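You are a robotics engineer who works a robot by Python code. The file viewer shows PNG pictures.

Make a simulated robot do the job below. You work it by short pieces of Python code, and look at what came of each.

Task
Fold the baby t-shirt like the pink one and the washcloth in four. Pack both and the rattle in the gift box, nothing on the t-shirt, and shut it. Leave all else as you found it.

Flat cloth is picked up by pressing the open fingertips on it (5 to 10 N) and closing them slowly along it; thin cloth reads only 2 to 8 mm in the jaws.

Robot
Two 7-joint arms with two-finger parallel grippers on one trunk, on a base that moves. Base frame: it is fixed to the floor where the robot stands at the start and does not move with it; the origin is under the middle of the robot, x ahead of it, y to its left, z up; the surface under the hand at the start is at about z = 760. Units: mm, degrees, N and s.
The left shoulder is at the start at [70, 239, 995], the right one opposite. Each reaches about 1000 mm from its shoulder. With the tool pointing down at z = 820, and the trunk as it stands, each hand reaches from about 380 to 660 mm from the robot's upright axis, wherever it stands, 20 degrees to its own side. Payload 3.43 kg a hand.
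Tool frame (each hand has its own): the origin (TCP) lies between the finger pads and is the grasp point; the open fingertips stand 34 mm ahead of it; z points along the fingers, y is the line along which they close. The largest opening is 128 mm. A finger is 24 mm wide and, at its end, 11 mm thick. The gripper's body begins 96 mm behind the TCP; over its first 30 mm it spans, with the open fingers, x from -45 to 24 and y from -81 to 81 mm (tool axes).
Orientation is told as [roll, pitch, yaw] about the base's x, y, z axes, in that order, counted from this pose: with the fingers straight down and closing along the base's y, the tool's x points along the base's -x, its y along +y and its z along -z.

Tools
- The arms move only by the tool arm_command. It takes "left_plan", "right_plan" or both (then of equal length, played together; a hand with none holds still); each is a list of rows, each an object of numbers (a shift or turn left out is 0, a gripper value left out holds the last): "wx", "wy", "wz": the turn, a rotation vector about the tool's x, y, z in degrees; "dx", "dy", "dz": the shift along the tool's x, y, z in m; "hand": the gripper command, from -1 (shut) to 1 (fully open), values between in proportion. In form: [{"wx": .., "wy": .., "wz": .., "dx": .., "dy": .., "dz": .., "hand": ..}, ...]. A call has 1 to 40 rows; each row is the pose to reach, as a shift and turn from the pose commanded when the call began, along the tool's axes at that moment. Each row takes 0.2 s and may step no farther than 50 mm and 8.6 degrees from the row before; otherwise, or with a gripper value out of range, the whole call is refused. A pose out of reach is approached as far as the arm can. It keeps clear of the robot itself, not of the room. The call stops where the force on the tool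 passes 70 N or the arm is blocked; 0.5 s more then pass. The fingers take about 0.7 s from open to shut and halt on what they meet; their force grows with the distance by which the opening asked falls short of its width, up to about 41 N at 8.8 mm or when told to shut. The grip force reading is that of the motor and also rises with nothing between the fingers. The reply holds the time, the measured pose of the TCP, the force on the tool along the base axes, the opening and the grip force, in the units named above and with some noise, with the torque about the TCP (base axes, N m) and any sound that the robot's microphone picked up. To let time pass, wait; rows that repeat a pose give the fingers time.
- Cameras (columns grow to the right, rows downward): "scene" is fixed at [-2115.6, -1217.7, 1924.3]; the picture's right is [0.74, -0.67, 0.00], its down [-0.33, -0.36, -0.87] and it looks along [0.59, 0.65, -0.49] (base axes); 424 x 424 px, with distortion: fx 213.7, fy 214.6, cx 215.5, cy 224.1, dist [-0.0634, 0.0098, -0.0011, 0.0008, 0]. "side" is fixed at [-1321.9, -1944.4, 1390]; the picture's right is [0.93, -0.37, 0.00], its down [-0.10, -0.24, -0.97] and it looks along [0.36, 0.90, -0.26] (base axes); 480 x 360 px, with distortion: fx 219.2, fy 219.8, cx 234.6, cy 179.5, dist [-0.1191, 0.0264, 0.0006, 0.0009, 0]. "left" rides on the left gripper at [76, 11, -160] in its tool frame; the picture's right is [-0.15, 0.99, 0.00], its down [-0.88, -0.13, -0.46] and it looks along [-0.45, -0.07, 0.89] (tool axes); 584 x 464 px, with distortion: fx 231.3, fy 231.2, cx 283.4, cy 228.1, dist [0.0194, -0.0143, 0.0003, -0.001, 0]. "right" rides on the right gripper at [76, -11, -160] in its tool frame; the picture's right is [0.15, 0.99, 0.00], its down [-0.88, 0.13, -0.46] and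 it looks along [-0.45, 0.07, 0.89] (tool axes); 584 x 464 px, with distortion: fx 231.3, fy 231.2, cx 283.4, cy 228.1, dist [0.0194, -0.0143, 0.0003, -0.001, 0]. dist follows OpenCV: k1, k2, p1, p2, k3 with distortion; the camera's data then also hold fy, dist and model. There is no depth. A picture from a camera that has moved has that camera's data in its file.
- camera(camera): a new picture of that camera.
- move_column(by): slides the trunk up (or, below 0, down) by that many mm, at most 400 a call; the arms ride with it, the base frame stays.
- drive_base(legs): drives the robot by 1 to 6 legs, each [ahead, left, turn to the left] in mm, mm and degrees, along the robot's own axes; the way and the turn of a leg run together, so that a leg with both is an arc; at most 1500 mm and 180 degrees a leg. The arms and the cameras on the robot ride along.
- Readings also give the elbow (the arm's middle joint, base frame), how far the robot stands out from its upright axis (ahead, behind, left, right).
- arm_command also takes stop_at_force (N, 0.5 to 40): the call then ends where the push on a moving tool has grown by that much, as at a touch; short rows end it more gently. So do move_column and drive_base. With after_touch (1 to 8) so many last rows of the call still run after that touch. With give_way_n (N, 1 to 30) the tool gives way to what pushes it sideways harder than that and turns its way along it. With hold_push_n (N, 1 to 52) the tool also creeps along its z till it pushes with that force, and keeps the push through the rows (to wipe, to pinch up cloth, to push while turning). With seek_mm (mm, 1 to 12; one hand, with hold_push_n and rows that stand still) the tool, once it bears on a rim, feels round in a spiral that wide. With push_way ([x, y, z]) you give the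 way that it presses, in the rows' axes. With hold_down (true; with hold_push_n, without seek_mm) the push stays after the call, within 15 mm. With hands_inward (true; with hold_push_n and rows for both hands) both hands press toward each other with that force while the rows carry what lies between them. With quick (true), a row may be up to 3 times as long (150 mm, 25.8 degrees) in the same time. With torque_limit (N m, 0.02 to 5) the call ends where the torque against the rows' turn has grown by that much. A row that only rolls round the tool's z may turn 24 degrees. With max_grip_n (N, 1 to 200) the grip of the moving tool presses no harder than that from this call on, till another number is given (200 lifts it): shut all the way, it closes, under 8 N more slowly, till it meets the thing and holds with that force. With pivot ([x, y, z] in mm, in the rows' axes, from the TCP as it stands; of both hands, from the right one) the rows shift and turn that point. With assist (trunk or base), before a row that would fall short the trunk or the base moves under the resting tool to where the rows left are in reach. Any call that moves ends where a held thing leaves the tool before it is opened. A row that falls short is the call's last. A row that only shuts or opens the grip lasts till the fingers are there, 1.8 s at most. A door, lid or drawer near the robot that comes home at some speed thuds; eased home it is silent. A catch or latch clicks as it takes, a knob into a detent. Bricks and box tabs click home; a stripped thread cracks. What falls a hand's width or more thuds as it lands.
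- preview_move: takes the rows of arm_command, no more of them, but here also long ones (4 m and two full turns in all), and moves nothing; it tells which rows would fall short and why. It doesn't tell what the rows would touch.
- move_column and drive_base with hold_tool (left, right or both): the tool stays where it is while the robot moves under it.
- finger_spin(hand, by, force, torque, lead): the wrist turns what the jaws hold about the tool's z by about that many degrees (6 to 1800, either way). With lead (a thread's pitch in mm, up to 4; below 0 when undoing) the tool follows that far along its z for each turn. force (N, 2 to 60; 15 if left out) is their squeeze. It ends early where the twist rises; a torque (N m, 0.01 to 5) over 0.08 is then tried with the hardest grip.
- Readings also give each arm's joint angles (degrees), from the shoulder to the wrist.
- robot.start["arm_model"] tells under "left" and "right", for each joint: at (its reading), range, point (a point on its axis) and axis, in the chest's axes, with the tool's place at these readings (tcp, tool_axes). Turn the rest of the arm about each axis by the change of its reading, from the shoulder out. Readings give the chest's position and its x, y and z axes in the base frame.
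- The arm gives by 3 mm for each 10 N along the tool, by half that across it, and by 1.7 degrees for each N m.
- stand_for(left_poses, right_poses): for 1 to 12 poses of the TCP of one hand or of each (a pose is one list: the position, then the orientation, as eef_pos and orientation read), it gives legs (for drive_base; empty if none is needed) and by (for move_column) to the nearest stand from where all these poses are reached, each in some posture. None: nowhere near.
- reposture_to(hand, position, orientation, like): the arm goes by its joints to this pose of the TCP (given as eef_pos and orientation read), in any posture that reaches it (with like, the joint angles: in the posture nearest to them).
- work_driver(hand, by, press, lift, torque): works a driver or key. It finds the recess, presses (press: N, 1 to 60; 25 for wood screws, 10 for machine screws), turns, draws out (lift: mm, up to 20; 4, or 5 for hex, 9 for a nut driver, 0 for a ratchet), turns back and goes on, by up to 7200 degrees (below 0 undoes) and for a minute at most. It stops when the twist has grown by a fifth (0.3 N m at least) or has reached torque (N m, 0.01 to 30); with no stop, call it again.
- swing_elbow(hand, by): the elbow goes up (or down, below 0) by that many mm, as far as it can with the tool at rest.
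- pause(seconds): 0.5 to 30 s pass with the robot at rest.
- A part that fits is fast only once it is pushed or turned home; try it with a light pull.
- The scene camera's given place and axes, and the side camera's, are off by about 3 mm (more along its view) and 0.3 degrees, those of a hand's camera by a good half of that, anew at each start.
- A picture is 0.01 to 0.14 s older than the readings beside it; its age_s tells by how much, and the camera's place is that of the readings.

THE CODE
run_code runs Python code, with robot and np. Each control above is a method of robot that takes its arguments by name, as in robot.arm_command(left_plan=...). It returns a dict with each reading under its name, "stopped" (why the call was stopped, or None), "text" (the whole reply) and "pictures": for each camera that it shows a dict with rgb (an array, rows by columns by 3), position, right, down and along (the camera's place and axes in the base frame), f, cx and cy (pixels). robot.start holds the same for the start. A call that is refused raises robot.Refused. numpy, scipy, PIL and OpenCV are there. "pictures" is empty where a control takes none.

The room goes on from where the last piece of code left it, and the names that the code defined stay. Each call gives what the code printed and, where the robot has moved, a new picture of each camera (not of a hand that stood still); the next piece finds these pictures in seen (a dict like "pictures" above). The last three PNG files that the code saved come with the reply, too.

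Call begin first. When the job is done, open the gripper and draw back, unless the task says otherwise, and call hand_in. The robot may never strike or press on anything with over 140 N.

Request:
begin()

```text
The code runs in /workdir/runs/start0.
clock: 0.0
left_eef_pos: [659.0, -105.8, 922.0]
left_orientation: [0.1, 0.0, 0.0]
left_contact_force: [-0.4, -0.4, -0.2]
left_torque: [0.01, -0.01, 0.0]
left_finger_gap: 128.1
left_grip_force: 0.0
left_joint angles: [101.6, -3.6, -81.5, 59.5, -83.9, 102.3, -115.4]
left_elbow: [487.3, 179.1, 1086.0]
right_eef_pos: [339.8, -496.4, 922.9]
right_orientation: [0.2, 0.1, 0.1]
right_contact_force: [0.0, -0.7, -0.5]
right_torque: [-0.01, 0.0, -0.04]
right_finger_gap: 128.0
right_grip_force: 0.0
right_joint angles: [30.7, 104.4, -10.1, 127.6, -67.1, 98.6, -145.8]
right_elbow: [44.9, -654.2, 1096.5]
trunk travel left (down, up): [-475.0, 465.0]
robot x, y, heading: [-1.2, -1.8, 0.1]
stands out: [711.0, 299.0, 301.0, 741.0]
chest position: [3.1, -1.3, 993.9]
chest axes: [[1.0, 0.0, -0.0033], [0.0, 1.0, 0.0024], [0.0033, -0.0024, 1.0]]
at 0 s; pictures: scene, right, left, side
```

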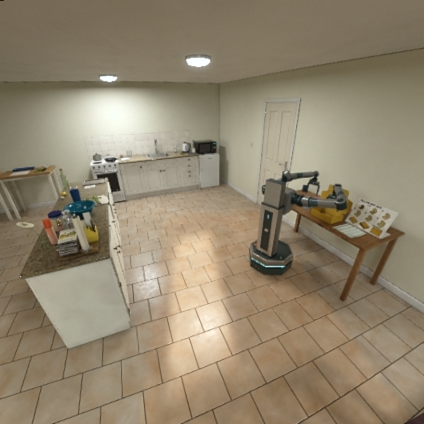

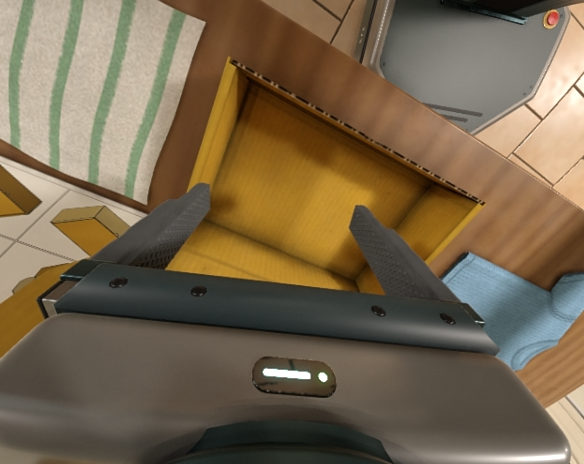

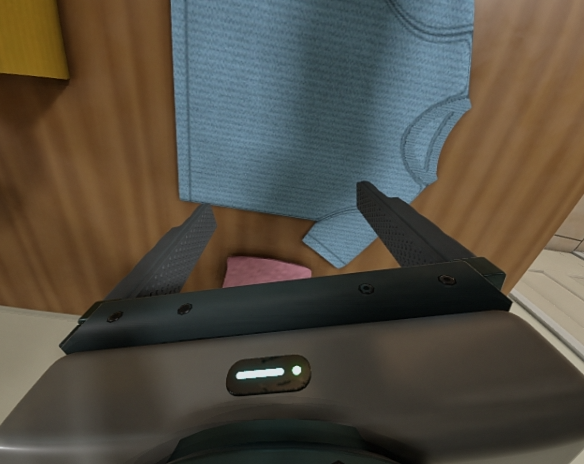

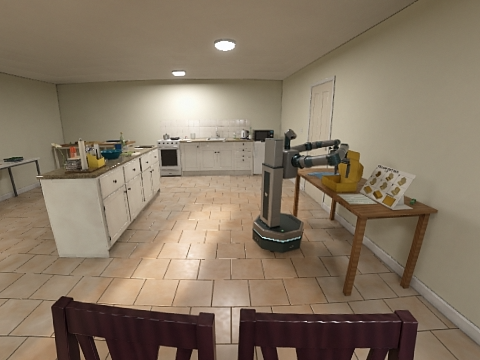

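```python
from PIL import Image
import json
print(robot.start.keys())
print(robot.start['arm_model'])
for k,v in robot.start['pictures'].items():
    print(k,{a:b for a,b in v.items() if a!='rgb'})
P=robot.start['pictures']
Image.fromarray(P['scene']['rgb'][150:310,240:410]).resize((1020,960),Image.BICUBIC).save('a.png')
Image.fromarray(P['side']['rgb'][115:265,270:450]).resize((1080,900),Image.BICUBIC).save('b.png')
```

```text
dict_keys(['stopped', 'text', 'clock', 'left_eef_pos', 'left_orientation', 'left_contact_force', 'left_torque', 'left_finger_gap', 'left_grip_force', 'left_joint angles', 'left_elbow', 'right_eef_pos', 'right_orientation', 'right_contact_force', 'right_torque', 'right_finger_gap', 'right_grip_force', 'right_joint angles', 'right_elbow', 'trunk travel left (down, up)', 'robot x, y, heading', 'stands out', 'chest position', 'chest axes', 'pictures', 'arm_model'])
{'left': {'at': [101.57, -3.58, -81.49, 59.5, -83.95, 102.33, -115.42], 'range': [[-66.0, 170.0], [-23.0, 147.0], [-147.0, 147.0], [2.0, 144.0], [-164.0, 164.0], [-115.0, 115.0], [-172.0, 172.0]], 'point': [[66.8, 165.7, 0.2], [66.8, 241.8, 0.0], [192.3, 233.9, 26.1], [482.4, 183.1, 91.6], [556.4, 102.7, 118.7], [652.0, -99.1, 168.9], [652.4, -99.3, 113.9]], 'axis': [[0.0, -1.0, 0.0024], [-0.2037, 0.0024, 0.979], [-0.9771, 0.062, -0.2035], [0.1924, -0.1501, -0.9698], [-0.4179, 0.8816, -0.2193], [0.9032, 0.4292, 0.0041], [-0.0062, 0.0036, 1.0]], 'slides': [False, False, False, False, False, False, False], 'tcp': [653.5, -99.9, -67.1], 'tool_axes': [[-1.0, 0.0, -0.0062], [0.0001, 1.0, -0.0036], [0.0062, -0.0036, -1.0]]}, 'right': {'at': [30.66, 104.42, -10.12, 127.6, -67.1, 98.62, -145.81], 'range': [[-66.0, 170.0], [-23.0, 147.0], [-147.0, 147.0], [2.0, 144.0], [-164.0, 164.0], [-115.0, 115.0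], [-172.0, 172.0]], 'point': [[66.8, -160.9, 1.0], [66.7, -237.0, 1.2], [50.3, -361.4, 28.9], [42.5, -653.1, 105.5], [145.7, -619.0, 134.6], [332.6, -491.6, 169.5], [332.9, -491.8, 114.5]], 'axis': [[0.0, -1.0, 0.0024], [-0.8585, -0.0012, -0.5128], [-0.1277, -0.968, 0.2162], [-0.338, 0.2474, 0.908], [0.8167, 0.5566, 0.1524], [-0.5624, 0.8268, -0.0061], [0.0055, -0.0037, -1.0]], 'slides': [False, False, False, False, False, False, False], 'tcp': [333.9, -492.5, -66.5], 'tool_axes': [[-1.0, -0.0007, -0.0055], [-0.0006, 1.0, -0.0037], [0.0055, -0.0037, -1.0]]}}
scene {'position': array([-2115.6, -1217.7,  1924.3]), 'right': array([ 0.7395, -0.6732,  0.    ]), 'down': array([-0.3269, -0.3591, -0.8742]), 'along': array([ 0.5885,  0.6464, -0.4856]), 'f': 213.7, 'cx': 215.5, 'cy': 224.1, 'fy': 214.6, 'dist': array([-0.0634,  0.0098, -0.0011,  0.0008,  0.    ]), 'model': 'radial', 'age_s': 0.045}
right {'position': array([ 265.1, -508.5, 1083.7]), 'right': array([-0.1473,  0.9891,  0.0015]), 'down': array([0.8815, 0.1307, 0.4538]), 'along': array([ 0.4486,  0.0681, -0.8911]), 'f': 231.3, 'cx': 283.4, 'cy': 228.1, 'fy': 231.2, 'dist': array([ 0.0194, -0.0143,  0.0003, -0.001 ,  0.    ]), 'model': 'radial', 'age_s': 0.046}
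left {'position': array([ 582.4,  -93.5, 1081.9]), 'right': array([0.1469, 0.9891, 0.001 ]), 'down': array([ 0.8807, -0.1312,  0.4553]), 'along': array([ 0.4504, -0.0661, -0.8903]), 'f': 231.3, 'cx': 283.4, 'cy': 228.1, 'fy': 231.2, 'dist': array([ 0.0194, -0.0143,  0.0003, -0.001 ,  0.    ]), 'model': 'radial', 'age_s': 0.022}
side {'position': array([-1321.9, -1944.4,  1390. ]), 'right': array([ 0.9281, -0.3724,  0.    ]), 'down': array([-0.0974, -0.2426, -0.9652]), 'along': array([ 0.3594,  0.8958, -0.2615]), 'f': 219.2, 'cx': 234.6, 'cy': 179.5, 'fy': 219.8, 'dist': array([-0.1191,  0.0264,  0.0006,  0.0009,  0.    ]), 'model': 'radial', 'age_s': 0.05}
at 0 s; pictures: a.png, b.png
```

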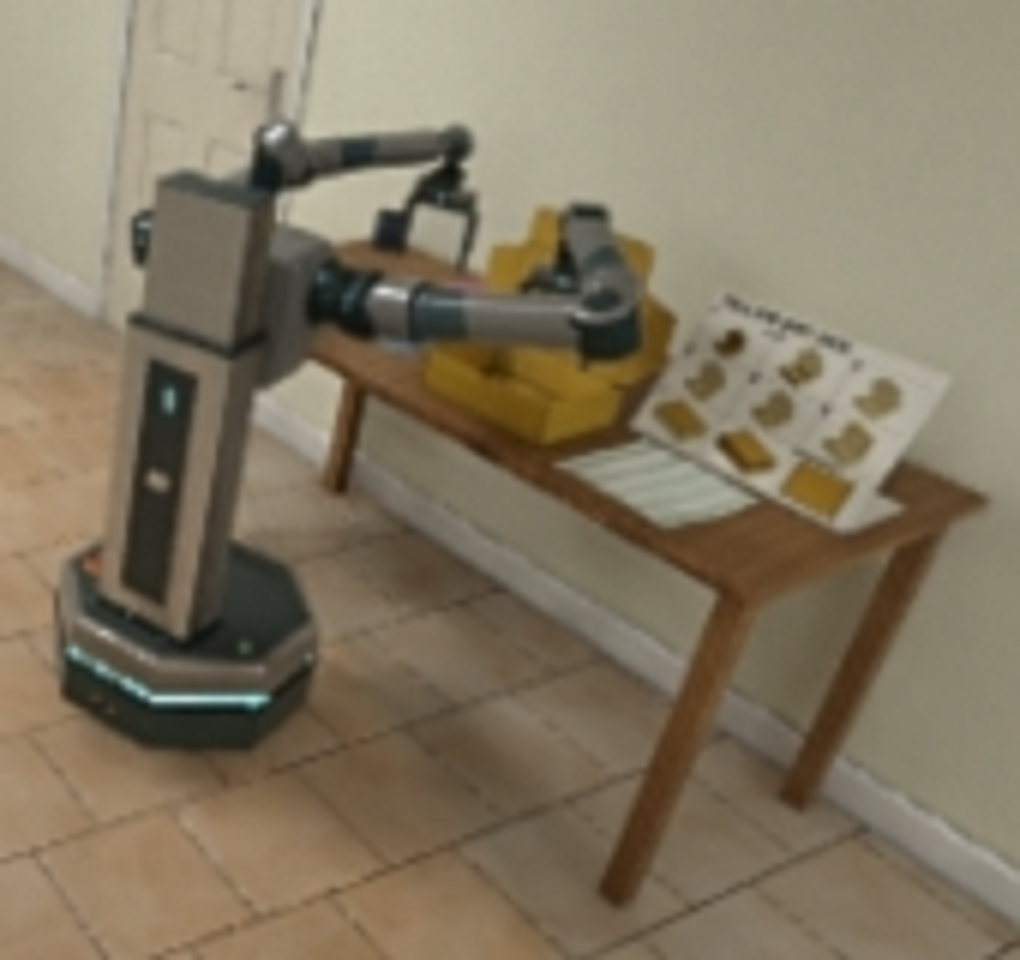

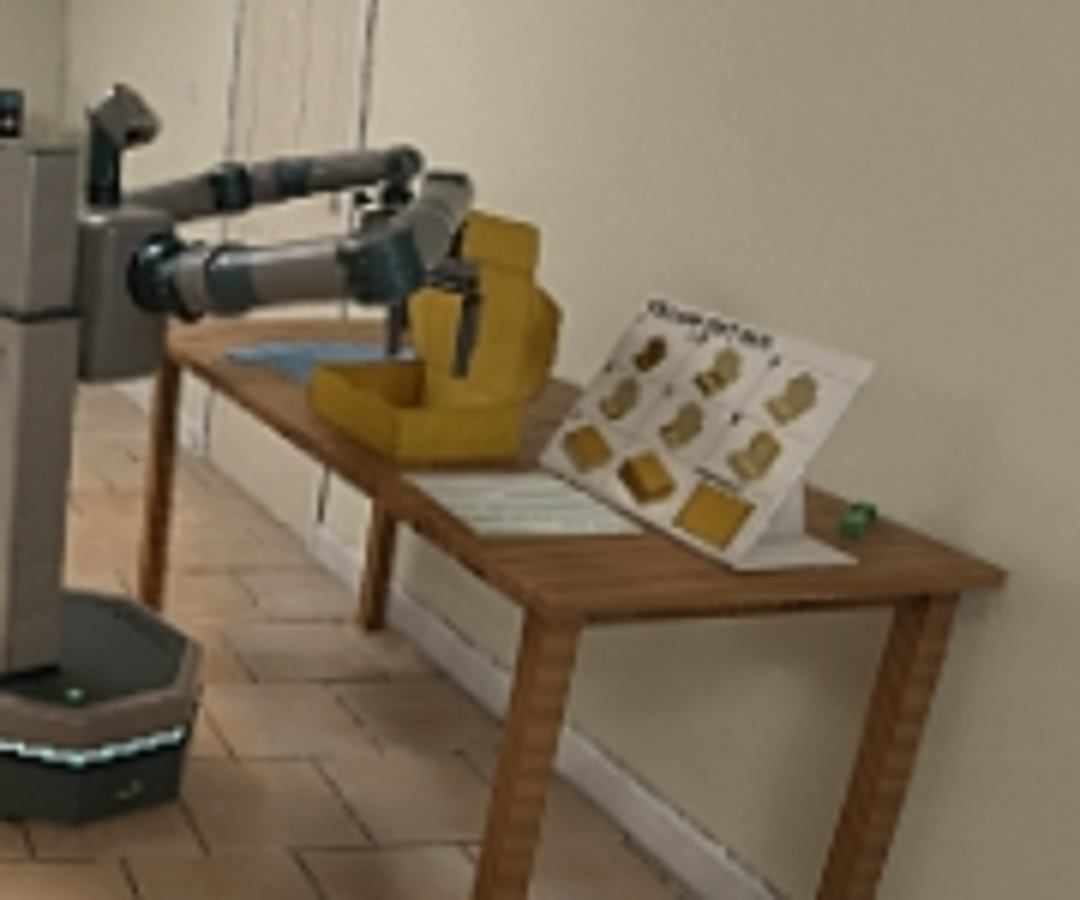

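```python
import cv2, time
from scipy.spatial.transform import Rotation as Rot, Slerp
R0=np.diag([-1.,1.,-1.])
def RPY(o): return Rot.from_euler('xyz',o,degrees=True).as_matrix()@R0
def toRPY(R): return Rot.from_matrix(R@R0.T).as_euler('xyz',degrees=True)
S={'last':robot.start}
cmd={}
def upd(r):
    if 'left_eef_pos' in r and 'right_eef_pos' in r: S['last']=r
    else:
        d=dict(S['last']); d.update(r); S['last']=d
    return r
def pose(h):
    r=S['last']; return np.array(r[h+'_eef_pos'],float),RPY(r[h+'_orientation'])
def show(r=None):
    r=r or S['last']
    for h in ('left','right'):
        if h+'_eef_pos' in r:
            print(h,r[h+'_eef_pos'],r[h+'_orientation'],'F',r[h+'_contact_force'],'gap',r[h+'_finger_gap'],'gf',r[h+'_grip_force'],'J',r[h+'_joint angles'],'elb',r[h+'_elbow'])
    print('stopped',r.get('stopped'),'t',r.get('clock'),'base',r.get('robot x, y, heading'),'chest',r.get('chest position'))
def Kof(p): return np.array([[p['f'],0,p['cx']],[0,p.get('fy',p['f']),p['cy']],[0,0,1.]])
def ray(p,uv):
    uv=np.array(uv,float).reshape(-1,1,2)
    n=cv2.undistortPoints(uv,Kof(p),np.array(p['dist'],float)).reshape(-1,2)
    d=n[:,:1]*p['right']+n[:,1:]*p['down']+p['along']
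    return d/np.linalg.norm(d,axis=1,keepdims=True)
def bp(p,uv,z=760):
    d=ray(p,uv); t=(z-p['position'][2])/d[:,2]
    return p['position']+d*t[:,None]
def proj(p,X):
    X=np.array(X,float).reshape(-1,3)-p['position']
    c=np.stack([X@p['right'],X@p['down'],X@p['along']],1)
    zz=np.where(c[:,2]>1e-3,c[:,2],1e-3)
    x=c[:,0]/zz;y=c[:,1]/zz
    k1,k2,p1,p2,k3=p['dist']; r2=x*x+y*y
    f=1+k1*r2+k2*r2*r2+k3*r2**3
    xd=x*f+2*p1*x*y+p2*(r2+2*x*x); yd=y*f+p1*(r2+2*y*y)+2*p2*x*y
    uv=np.stack([p['f']*xd+p['cx'],p.get('fy',p['f'])*yd+p['cy']],1)
    uv[(c[:,2]<=1e-3)|(r2>3.2)]=-1000
    return uv
def tri(lst):
    A=np.zeros((3,3));b=np.zeros(3)
    for p,uv in lst:
        d=ray(p,uv)[0];M=np.eye(3)-np.outer(d,d);A+=M;b+=M@p['position']
    X=np.linalg.solve(A,b)
    return X,[np.round(proj(p,X)[0]-uv,1) for p,uv in lst]
def big(p,name,box=None,s=2):
    im=p['rgb']
    if box is not None: im=im[box[1]:box[3],box[0]:box[2]]
    Image.fromarray(im).resize((int(im.shape[1]*s),int(im.shape[0]*s)),Image.BICUBIC).save(name)
def cam(c):
    r=robot.camera(camera=c); return r['pictures'][c]
r=upd(robot.move_column(by=300)); show()
print(r['text'])
```

```text
left [659.6, -104.1, 1220.4] [0.1, 0.1, 0.0] F [0.2, 0.4, -0.1] gap 128.1 gf 0.1 J [101.4, -3.5, -81.3, 59.7, -84.1, 102.5, -115.3] elb [485.7, 180.6, 1385.5]
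right [339.9, -496.7, 1222.1] [0.2, 0.1, 0.1] F [-1.2, 0.9, -0.3] gap 128.0 gf 0.1 J [30.7, 104.3, -10.1, 127.7, -67.1, 98.7, -145.6] elb [46.8, -655.0, 1394.9]
stopped None t 4.1 base [-1.2, -1.8, 0.1] chest [3.2, -2.9, 1293.4]
clock: 4.1
left_eef_pos: [659.6, -104.1, 1220.4]
left_orientation: [0.1, 0.1, 0.0]
left_contact_force: [0.2, 0.4, -0.1]
left_torque: [0.0, -0.01, 0.02]
left_finger_gap: 128.1
left_grip_force: 0.1
left_joint angles: [101.4, -3.5, -81.3, 59.7, -84.1, 102.5, -115.3]
left_elbow: [485.7, 180.6, 1385.5]
right_eef_pos: [339.9, -496.7, 1222.1]
right_orientation: [0.2, 0.1, 0.1]
right_contact_force: [-1.2, 0.9, -0.3]
right_torque: [0.0, 0.02, 0.0]
right_finger_gap: 128.0
right_grip_force: 0.1
right_joint angles: [30.7, 104.3, -10.1, 127.7, -67.1, 98.7, -145.6]
right_elbow: [46.8, -655.0, 1394.9]
trunk travel left (down, up): [-775.0, 165.0]
robot x, y, heading: [-1.2, -1.8, 0.1]
stands out: [712.0, 299.0, 300.0, 742.0]
chest position: [3.2, -2.9, 1293.4]
chest axes: [[1.0, 0.0, -0.0032], [0.0, 1.0, 0.0023], [0.0032, -0.0023, 1.0]]
at 4 s; pictures: scene, right, left, side
```

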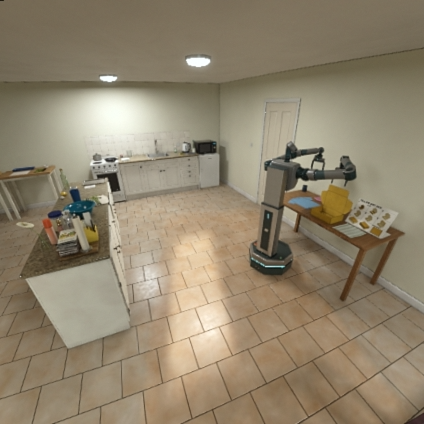

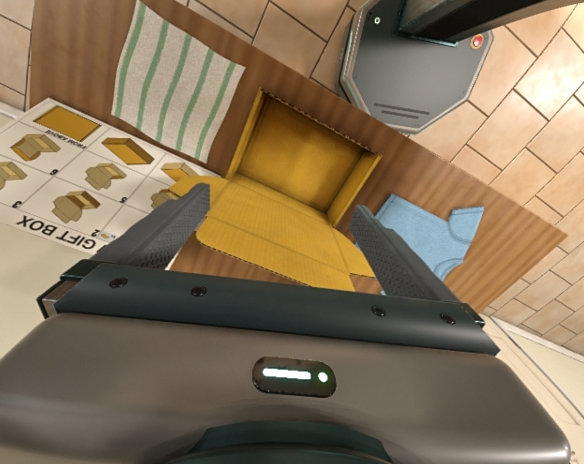

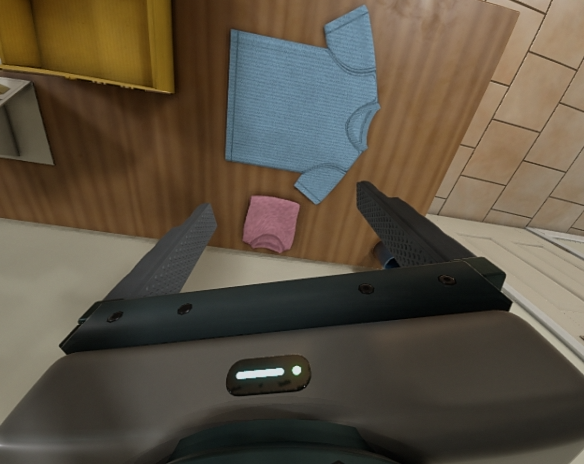

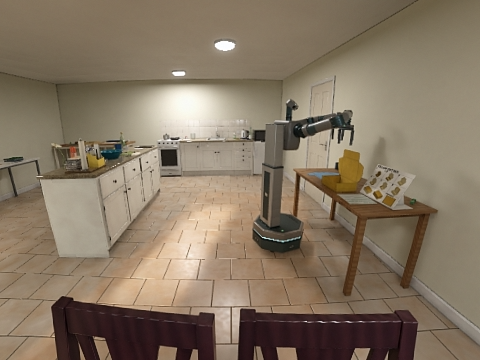

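```python
L1=seen['left'];R1=seen['right'];SC1=seen['scene'];SD1=seen['side']
def ortho(p,xr,yr,z=760,s=1.0,grid=100,ang=0):
    # top view; picture up = +u (x rotated by ang), left = +v
    us=np.arange(xr[1],xr[0],-1/s); vs=np.arange(yr[1],yr[0],-1/s)
    U,V=np.meshgrid(us,vs,indexing='ij')
    c,sn=np.cos(np.radians(ang)),np.sin(np.radians(ang))
    X=np.stack([c*U-sn*V,sn*U+c*V,np.full_like(U,z)],-1).reshape(-1,3)
    uv=proj(p,X).reshape(U.shape+(2,)).astype(np.float32)
    im=cv2.remap(p['rgb'],uv[...,0],uv[...,1],cv2.INTER_CUBIC)
    im=np.ascontiguousarray(im)
    if grid:
        ov=im.copy()
        for x in np.arange(np.ceil(xr[0]/grid)*grid,xr[1],grid):
            r=int(round((xr[1]-x)*s)); cv2.line(ov,(0,r),(im.shape[1],r),(255,255,255),1); cv2.putText(im,str(int(x)),(2,r-2),0,0.4,(255,0,0),1); cv2.putText(ov,str(int(x)),(2,r-2),0,0.4,(255,0,0),1)
        for y in np.arange(np.ceil(yr[0]/grid)*grid,yr[1],grid):
            cc=int(round((yr[1]-y)*s)); cv2.line(ov,(cc,0),(cc,im.shape[0]),(255,255,255),1); cv2.putText(im,str(int(y)),(cc+2,12),0,0.4,(255,0,0),1);cv2.putText(ov,str(int(y)),(cc+2,12),0,0.4,(255,0,0),1)
        im=cv2.addWeighted(im,0.7,ov,0.3,0)
    return im
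def save(im,n): Image.fromarray(im).save(n)
save(ortho(L1,(0,1200),(-700,600),s=0.8),'a.png')
save(ortho(R1,(-200,1000),(-1300,400),s=0.7),'b.png')
big(L1,'c.png',(150,0,450,300),3.3)
```

```text
at 4 s; pictures: a.png, b.png, c.png
```

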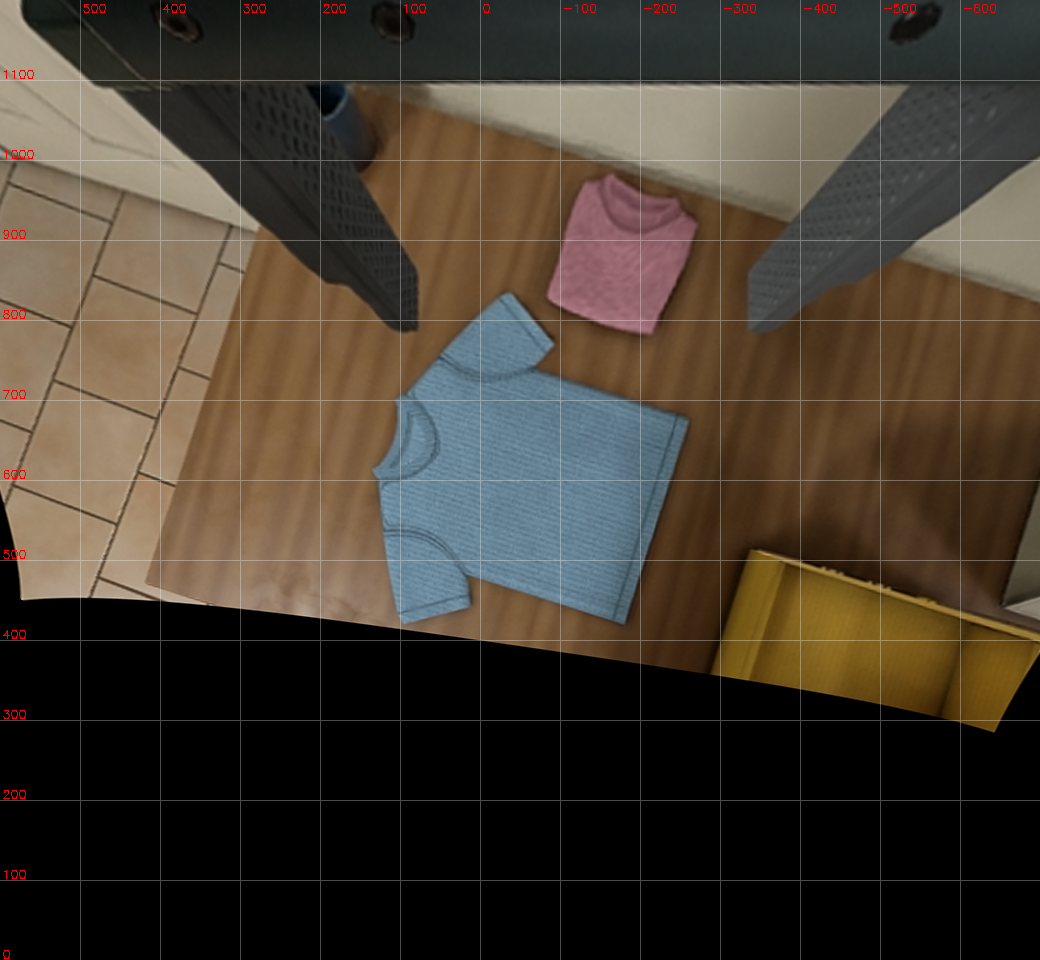

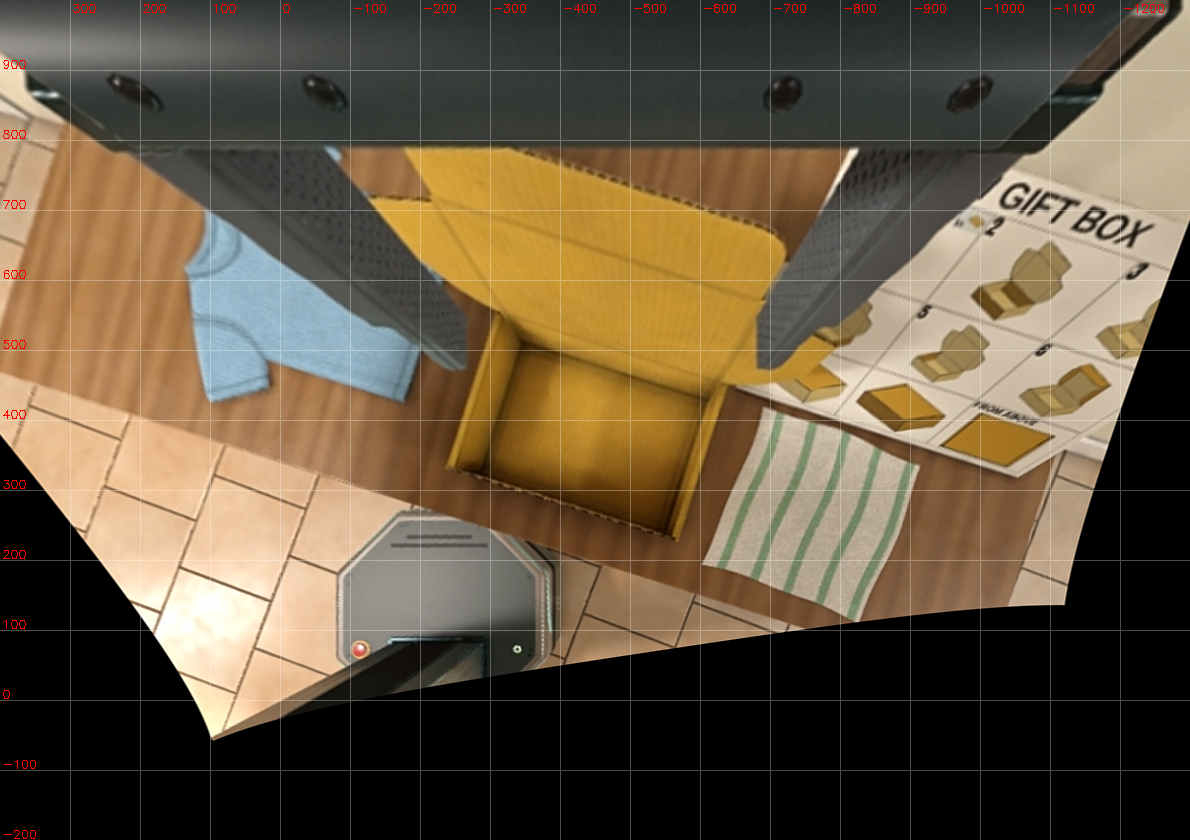

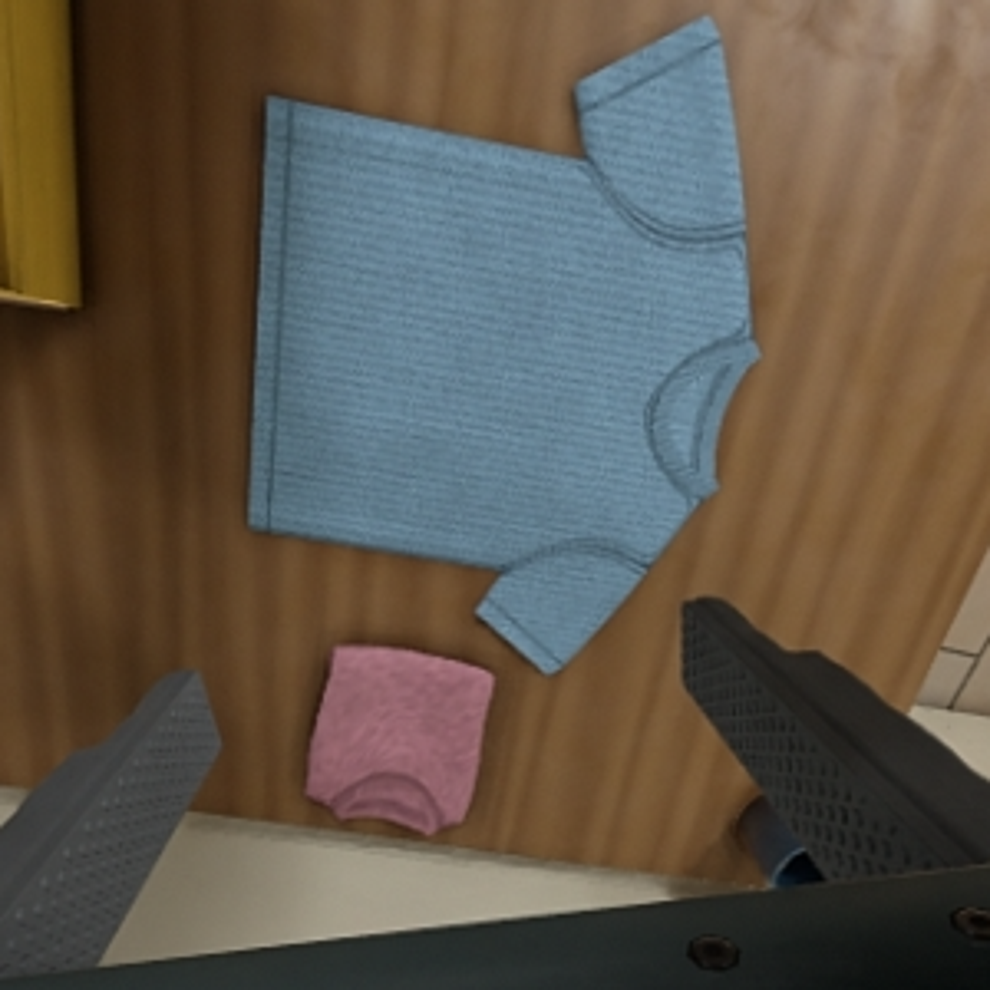

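```python
ANG=-17.5
cA,sA=np.cos(np.radians(ANG)),np.sin(np.radians(ANG))
RT=np.array([[cA,-sA,0],[sA,cA,0],[0,0,1.]])
def T(u,v,z): return RT@np.array([u,v,z],float)
def toT(X): return np.array(X,float)@RT
def TR(roll=0,pitch=0,yaw=0): return RT@RPY([roll,pitch,yaw])
def interp(p0,Ra,p1,Rb,step=45,astep=8,n=None):
    ang=np.degrees(Rot.from_matrix(Ra.T@Rb).magnitude())
    if n is None: n=max(1,int(np.ceil(np.linalg.norm(p1-p0)/step)),int(np.ceil(ang/astep)))
    rv=Rot.from_matrix(Ra.T@Rb).as_rotvec()
    return [(p0+(p1-p0)*k/n,Ra@Rot.from_rotvec(rv*k/n).as_matrix()) for k in range(1,n+1)]
def torows(p0,Ra,poses,hand=None):
    rows=[]
    for i,q in enumerate(poses):
        p,R=q[0],q[1]
        d=Ra.T@(p-p0)/1000; w=np.degrees(Rot.from_matrix(Ra.T@R).as_rotvec())
        row=dict(dx=float(d[0]),dy=float(d[1]),dz=float(d[2]),wx=float(w[0]),wy=float(w[1]),wz=float(w[2]))
        hv=q[2] if len(q)>2 else hand
        if hv is not None: row['hand']=float(hv)
        rows.append(row)
    return rows
def expand(h,wps,step=45,astep=8):
    p,R=pose(h);out=[]
    for w in wps:
        p1=p if w[0] is None else np.array(w[0],float); Rb=R if (len(w)<2 or w[1] is None) else w[1]
        seg=interp(p,R,p1,Rb,step,astep)
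        if len(w)>2 and w[2] is not None: seg=[(a,b,w[2]) for a,b in seg]
        out+=seg;p,R=p1,Rb
    return out
def showT(r=None,hs=('left','right')):
    r=r or S['last']
    for h in hs:
        p=toT(r[h+'_eef_pos']);o=toRPY(RT.T@RPY(r[h+'_orientation']))
        print(h,'T',np.round(p,1),np.round(o,1),'F',np.round(toT(r[h+'_contact_force']),1),'gap',r[h+'_finger_gap'],'gf',r[h+'_grip_force'],'J',np.round(r[h+'_joint angles']).astype(int),'elb',np.round(toT(r[h+'_elbow'])))
    b=r.get('robot x, y, heading')
    extra=[l for l in r['text'].split('\n') if l and not any(l.startswith(k) for k in ('left_','right_','clock','trunk travel','robot x','stands out','chest'))]
    print(' stopped:',r.get('stopped'),'| t',r.get('clock'),'| baseT',np.round(toT([b[0],b[1],0])[:2]),round(b[2]-ANG,1),'chest z',r.get('chest position')[2],extra)
def run(plans,quiet=False,**kw):
    # plans: {hand: [poses]} ; splits in chunks of 40
    n=max(len(v) for v in plans.values())
    plans={h:v+[v[-1]]*(n-len(v)) for h,v in plans.items()}
    base={h:pose(h) for h in plans}
    for i in range(0,n,40):
        args={h+'_plan':torows(*base[h],v[i:i+40]) for h,v in plans.items()}
        r=upd(robot.arm_command(**args,**kw))
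        if r['stopped']: break
        base={h:v[min(i+39,n-1)][:2] for h,v in plans.items()}
    if not quiet: showT(r,list(plans))
    return r
def go(h,*wps,step=45,astep=8,**kw):
    return run({h:expand(h,wps,step,astep)},**kw)
def prev(h,*wps):
    ps=expand(h,wps,100,20)[:40]
    r=robot.preview_move(**{h+'_plan':torows(*pose(h),ps)}); print(r['text']); return r
def orthoT(p,ur,vr,z=760,s=1.0,grid=100): return ortho(p,ur,vr,z,s,grid,ANG)
def bpT(p,uv,z=760): return toT(bp(p,uv,z))
r=upd(robot.drive_base(legs=[[0,0,-17.6]])); showT()
```

```text
left T [ 661.8 -103.8 1221.7] [ 0.1  0.2 -0.2] F [-0.2  0.5 -0.3] gap 128.1 gf 0.1 J [ 102   -4  -81   60  -84  103 -115] elb [ 486.  179. 1384.]
right T [ 339.  -496.6 1222.4] [ 0.   0.2 -0.1] F [0.  0.9 0.8] gap 128.0 gf 0.1 J [  31  104  -10  128  -67   99 -146] elb [  47. -656. 1398.]
 stopped: None | t 5.6 | baseT [ 1. -3.] -0.1 chest z 1294.1 []
at 6 s; pictures: scene, right, left, side
```

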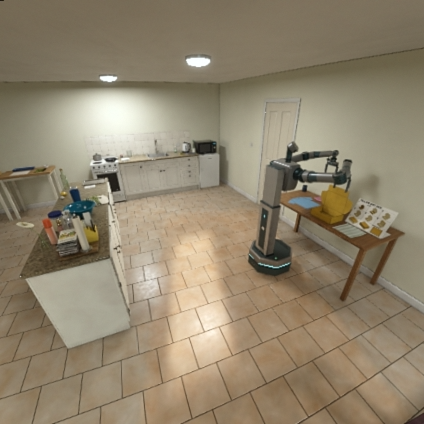

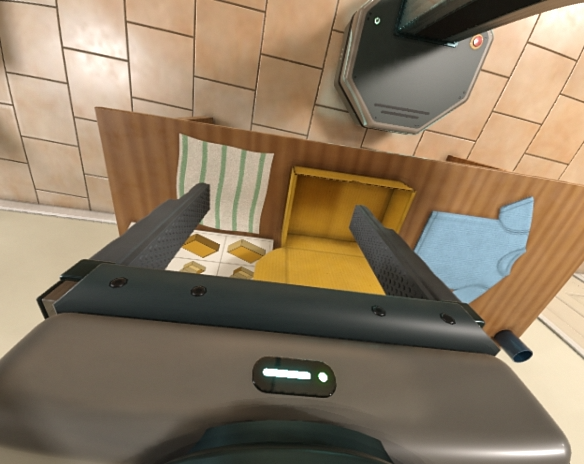

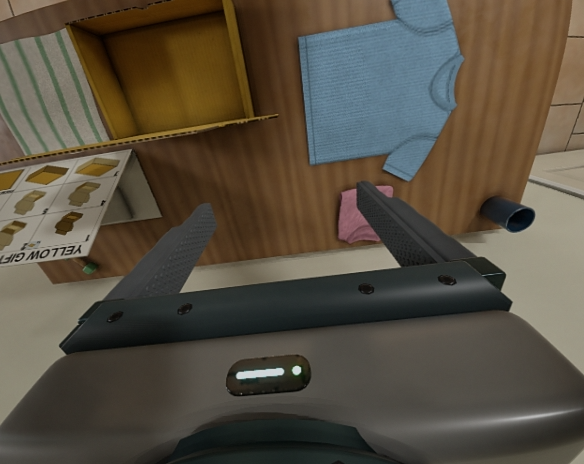

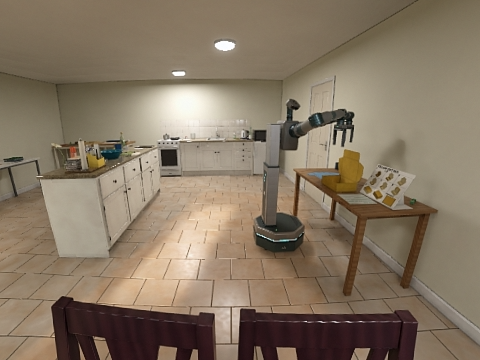

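```python
L2=seen['left'];R2=seen['right']
save(orthoT(L2,(250,1100),(-1000,600),s=0.75),'a.png')
save(orthoT(R2,(250,1100),(-1000,600),s=0.75),'b.png')
prev('right',(T(560,-650,1100),TR(0,-42,0)))
```

```text
every row is in reach
at 6 s; pictures: scene, side, a.png, b.png
```

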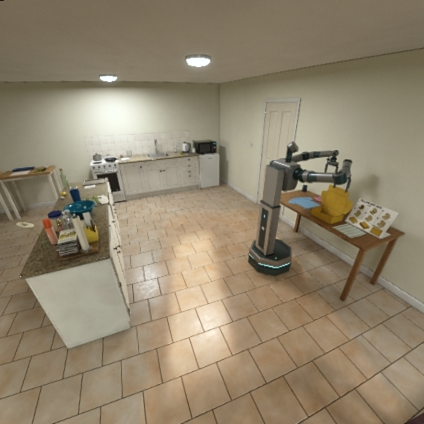

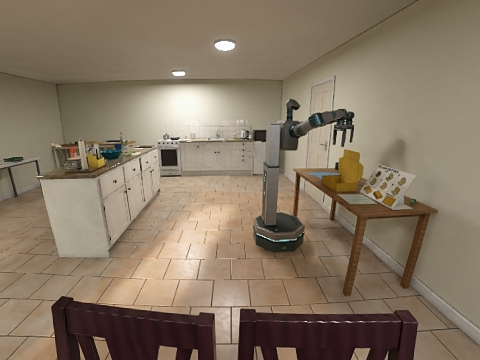

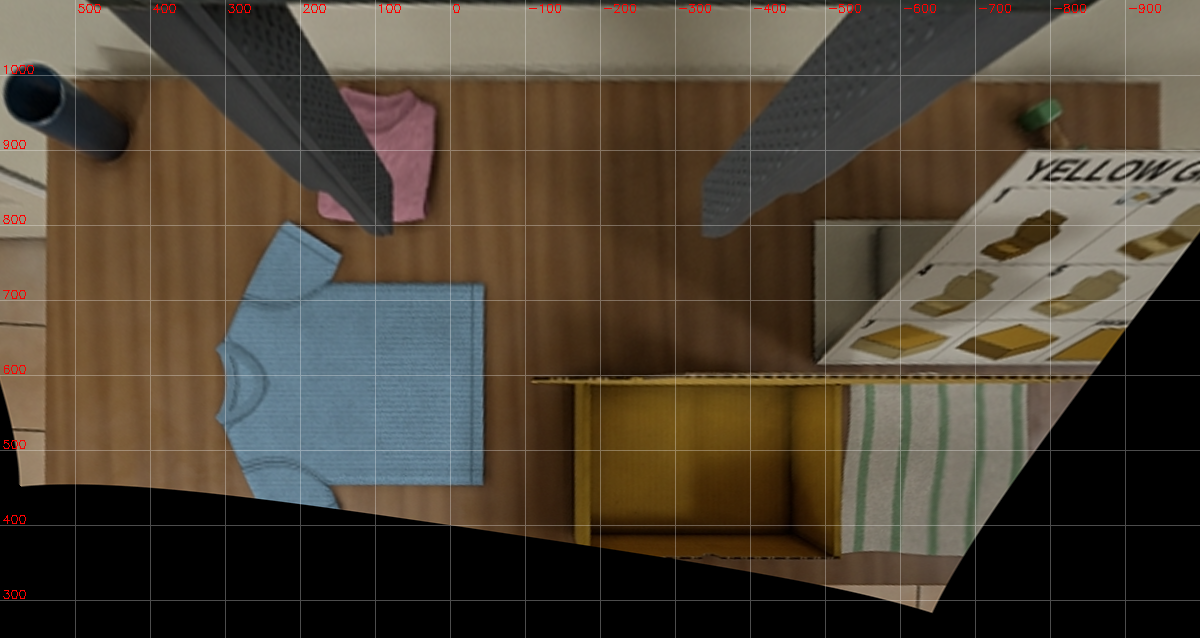

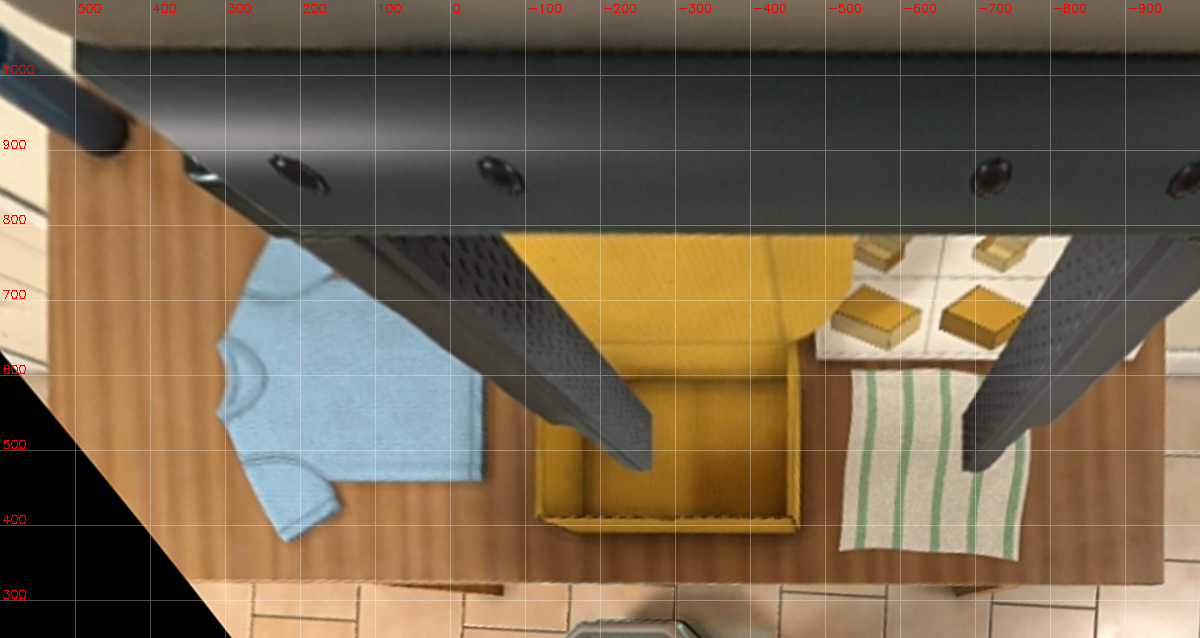

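```python
go('right',(T(450,-680,1200),TR(0,-30,0)),(T(590,-690,1090),TR(0,-42,0)))
p=cam('right');R3=p
Image.fromarray(p['rgb'][0:290,80:520]).rotate(180).resize((1320,870),Image.LANCZOS).save('a.png')
```

```text
right T [ 436.6 -659.7 1201.6] [  0.  -27.   -0.6] F [-0.2 -0.3  0. ] gap 128.0 gf 0.0 J [ 105  101  -81  109  -89   87 -172] elb [  16. -666. 1278.]
 stopped: None | t 9.4 | baseT [ 1. -3.] 0.0 chest z 1287.0 ['right hand out of reach, approached as far as the arm can: row 5 (row 5: joint 7 at its end (1 is at the shoulder); short by 24.0 mm and 3.0 degrees)', "right joints allow a turn about the tool's z of: [340.0, 0.0]"]
at 9 s; pictures: scene, right, side, a.png
```

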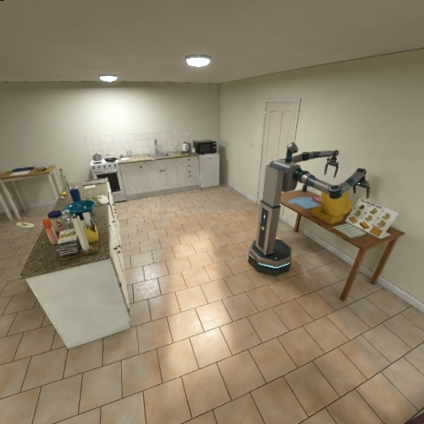

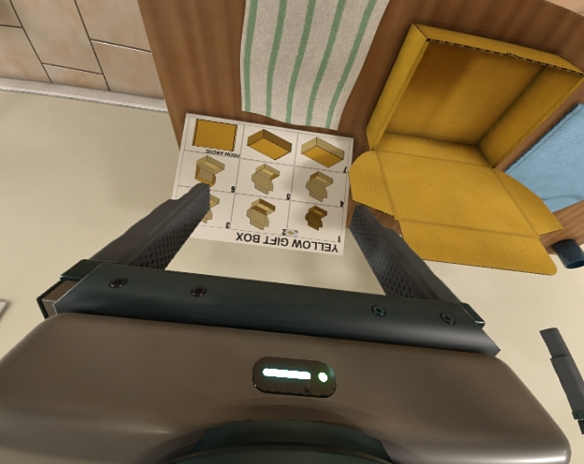

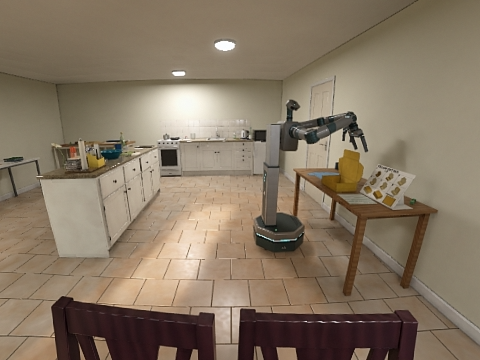

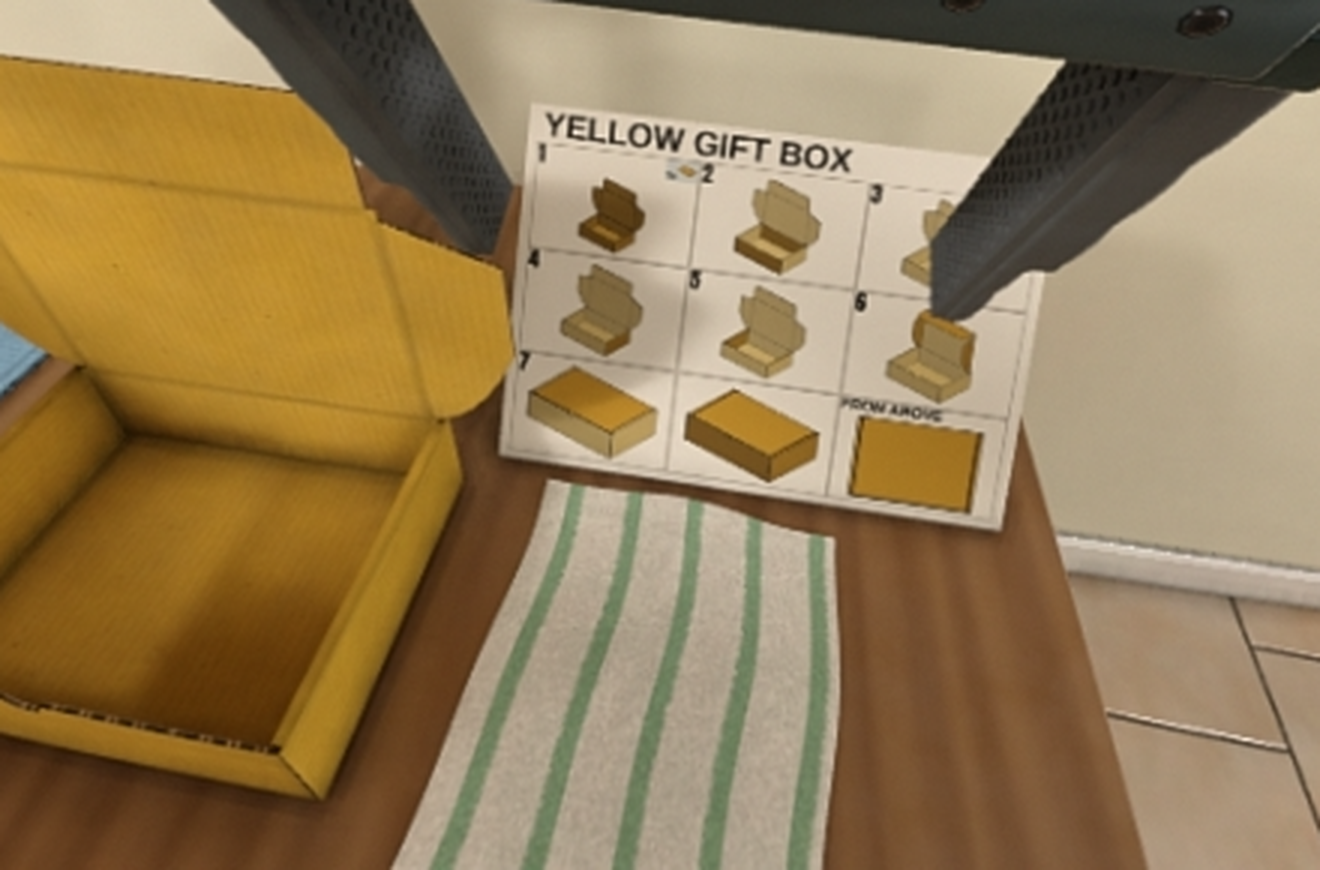

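```python
r=prev('right',(T(620,-690,1050),TR(0,-40,-12)))
go('right',(T(620,-690,1050),TR(0,-40,-12)))
p=cam('right');R4=p
Image.fromarray(p['rgb'][0:290,80:520]).rotate(180).resize((1320,870),Image.LANCZOS).save('a.png')
```

```text
every row is in reach
right T [ 620.6 -689.6 1053.6] [ -0.1 -39.9 -11.8] F [0.2 0.4 0.4] gap 128.0 gf 0.0 J [  88   86  -95   93 -108   45 -153] elb [ 132. -665. 1280.]
 stopped: None | t 11.5 | baseT [ 1. -3.] 0.0 chest z 1286.8 ["right joints allow a turn about the tool's z of: [320.0, -20.0]"]
at 11 s; pictures: scene, right, side, a.png
```

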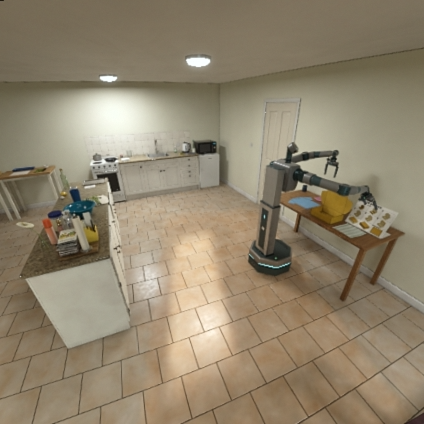

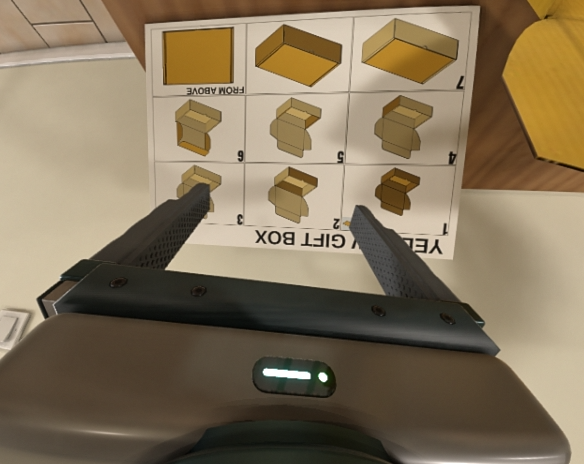

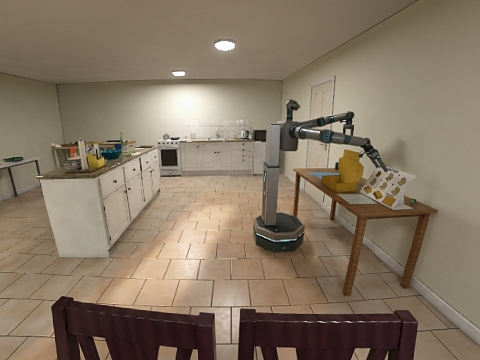

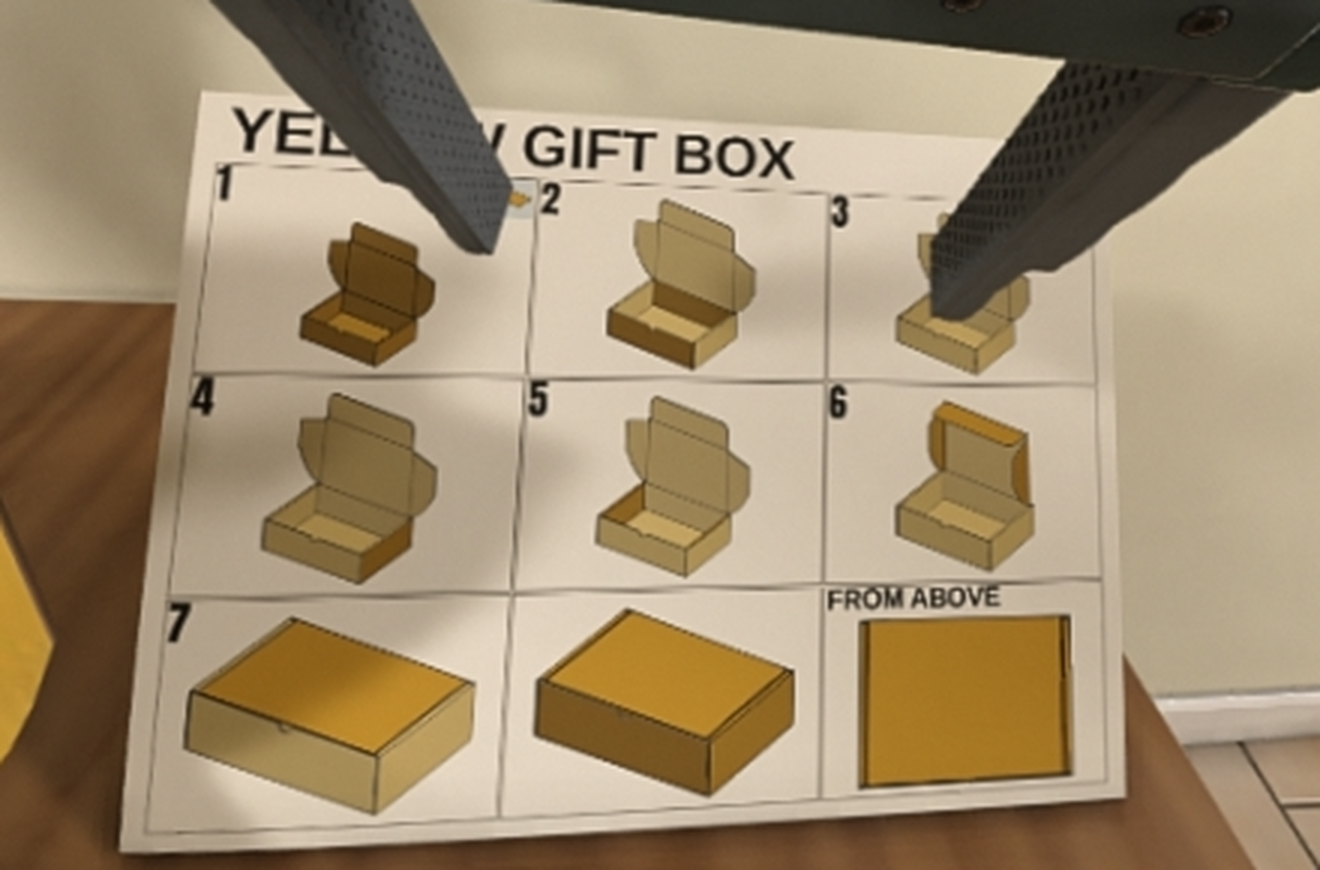

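```python
go('right',(T(500,-600,1200),TR(0,-15,-20)))
go('left',(T(700,100,1220),TR(0,-10,0)))
r=prev('left',(T(880,100,930),TR(0,-20,0)))
```

```text
right T [ 500.8 -600.5 1198.8] [  0.1 -15.2 -20.2] F [ 0.3 -0.2  0.4] gap 128.0 gf 0.1 J [ 103   85  -82  106  -93   98 -140] elb [ 133. -664. 1311.]
 stopped: None | t 13.1 | baseT [ 1. -3.] 0.0 chest z 1292.1 ["right joints allow a turn about the tool's z of: [310.0, -30.0]"]
left T [ 696.4  103.  1221.7] [  0.  -10.1   0.2] F [-0.2  0.4 -0.1] gap 128.1 gf 0.0 J [ 101   23  -82   83  -90   98 -120] elb [ 467.  380. 1374.]
 stopped: None | t 15.4 | baseT [ 1. -3.] 0.0 chest z 1291.1 ["left joints allow a turn about the tool's z of: [50.0, -290.0]"]
every row is in reach
at 15 s; pictures: scene, right, left, side
```

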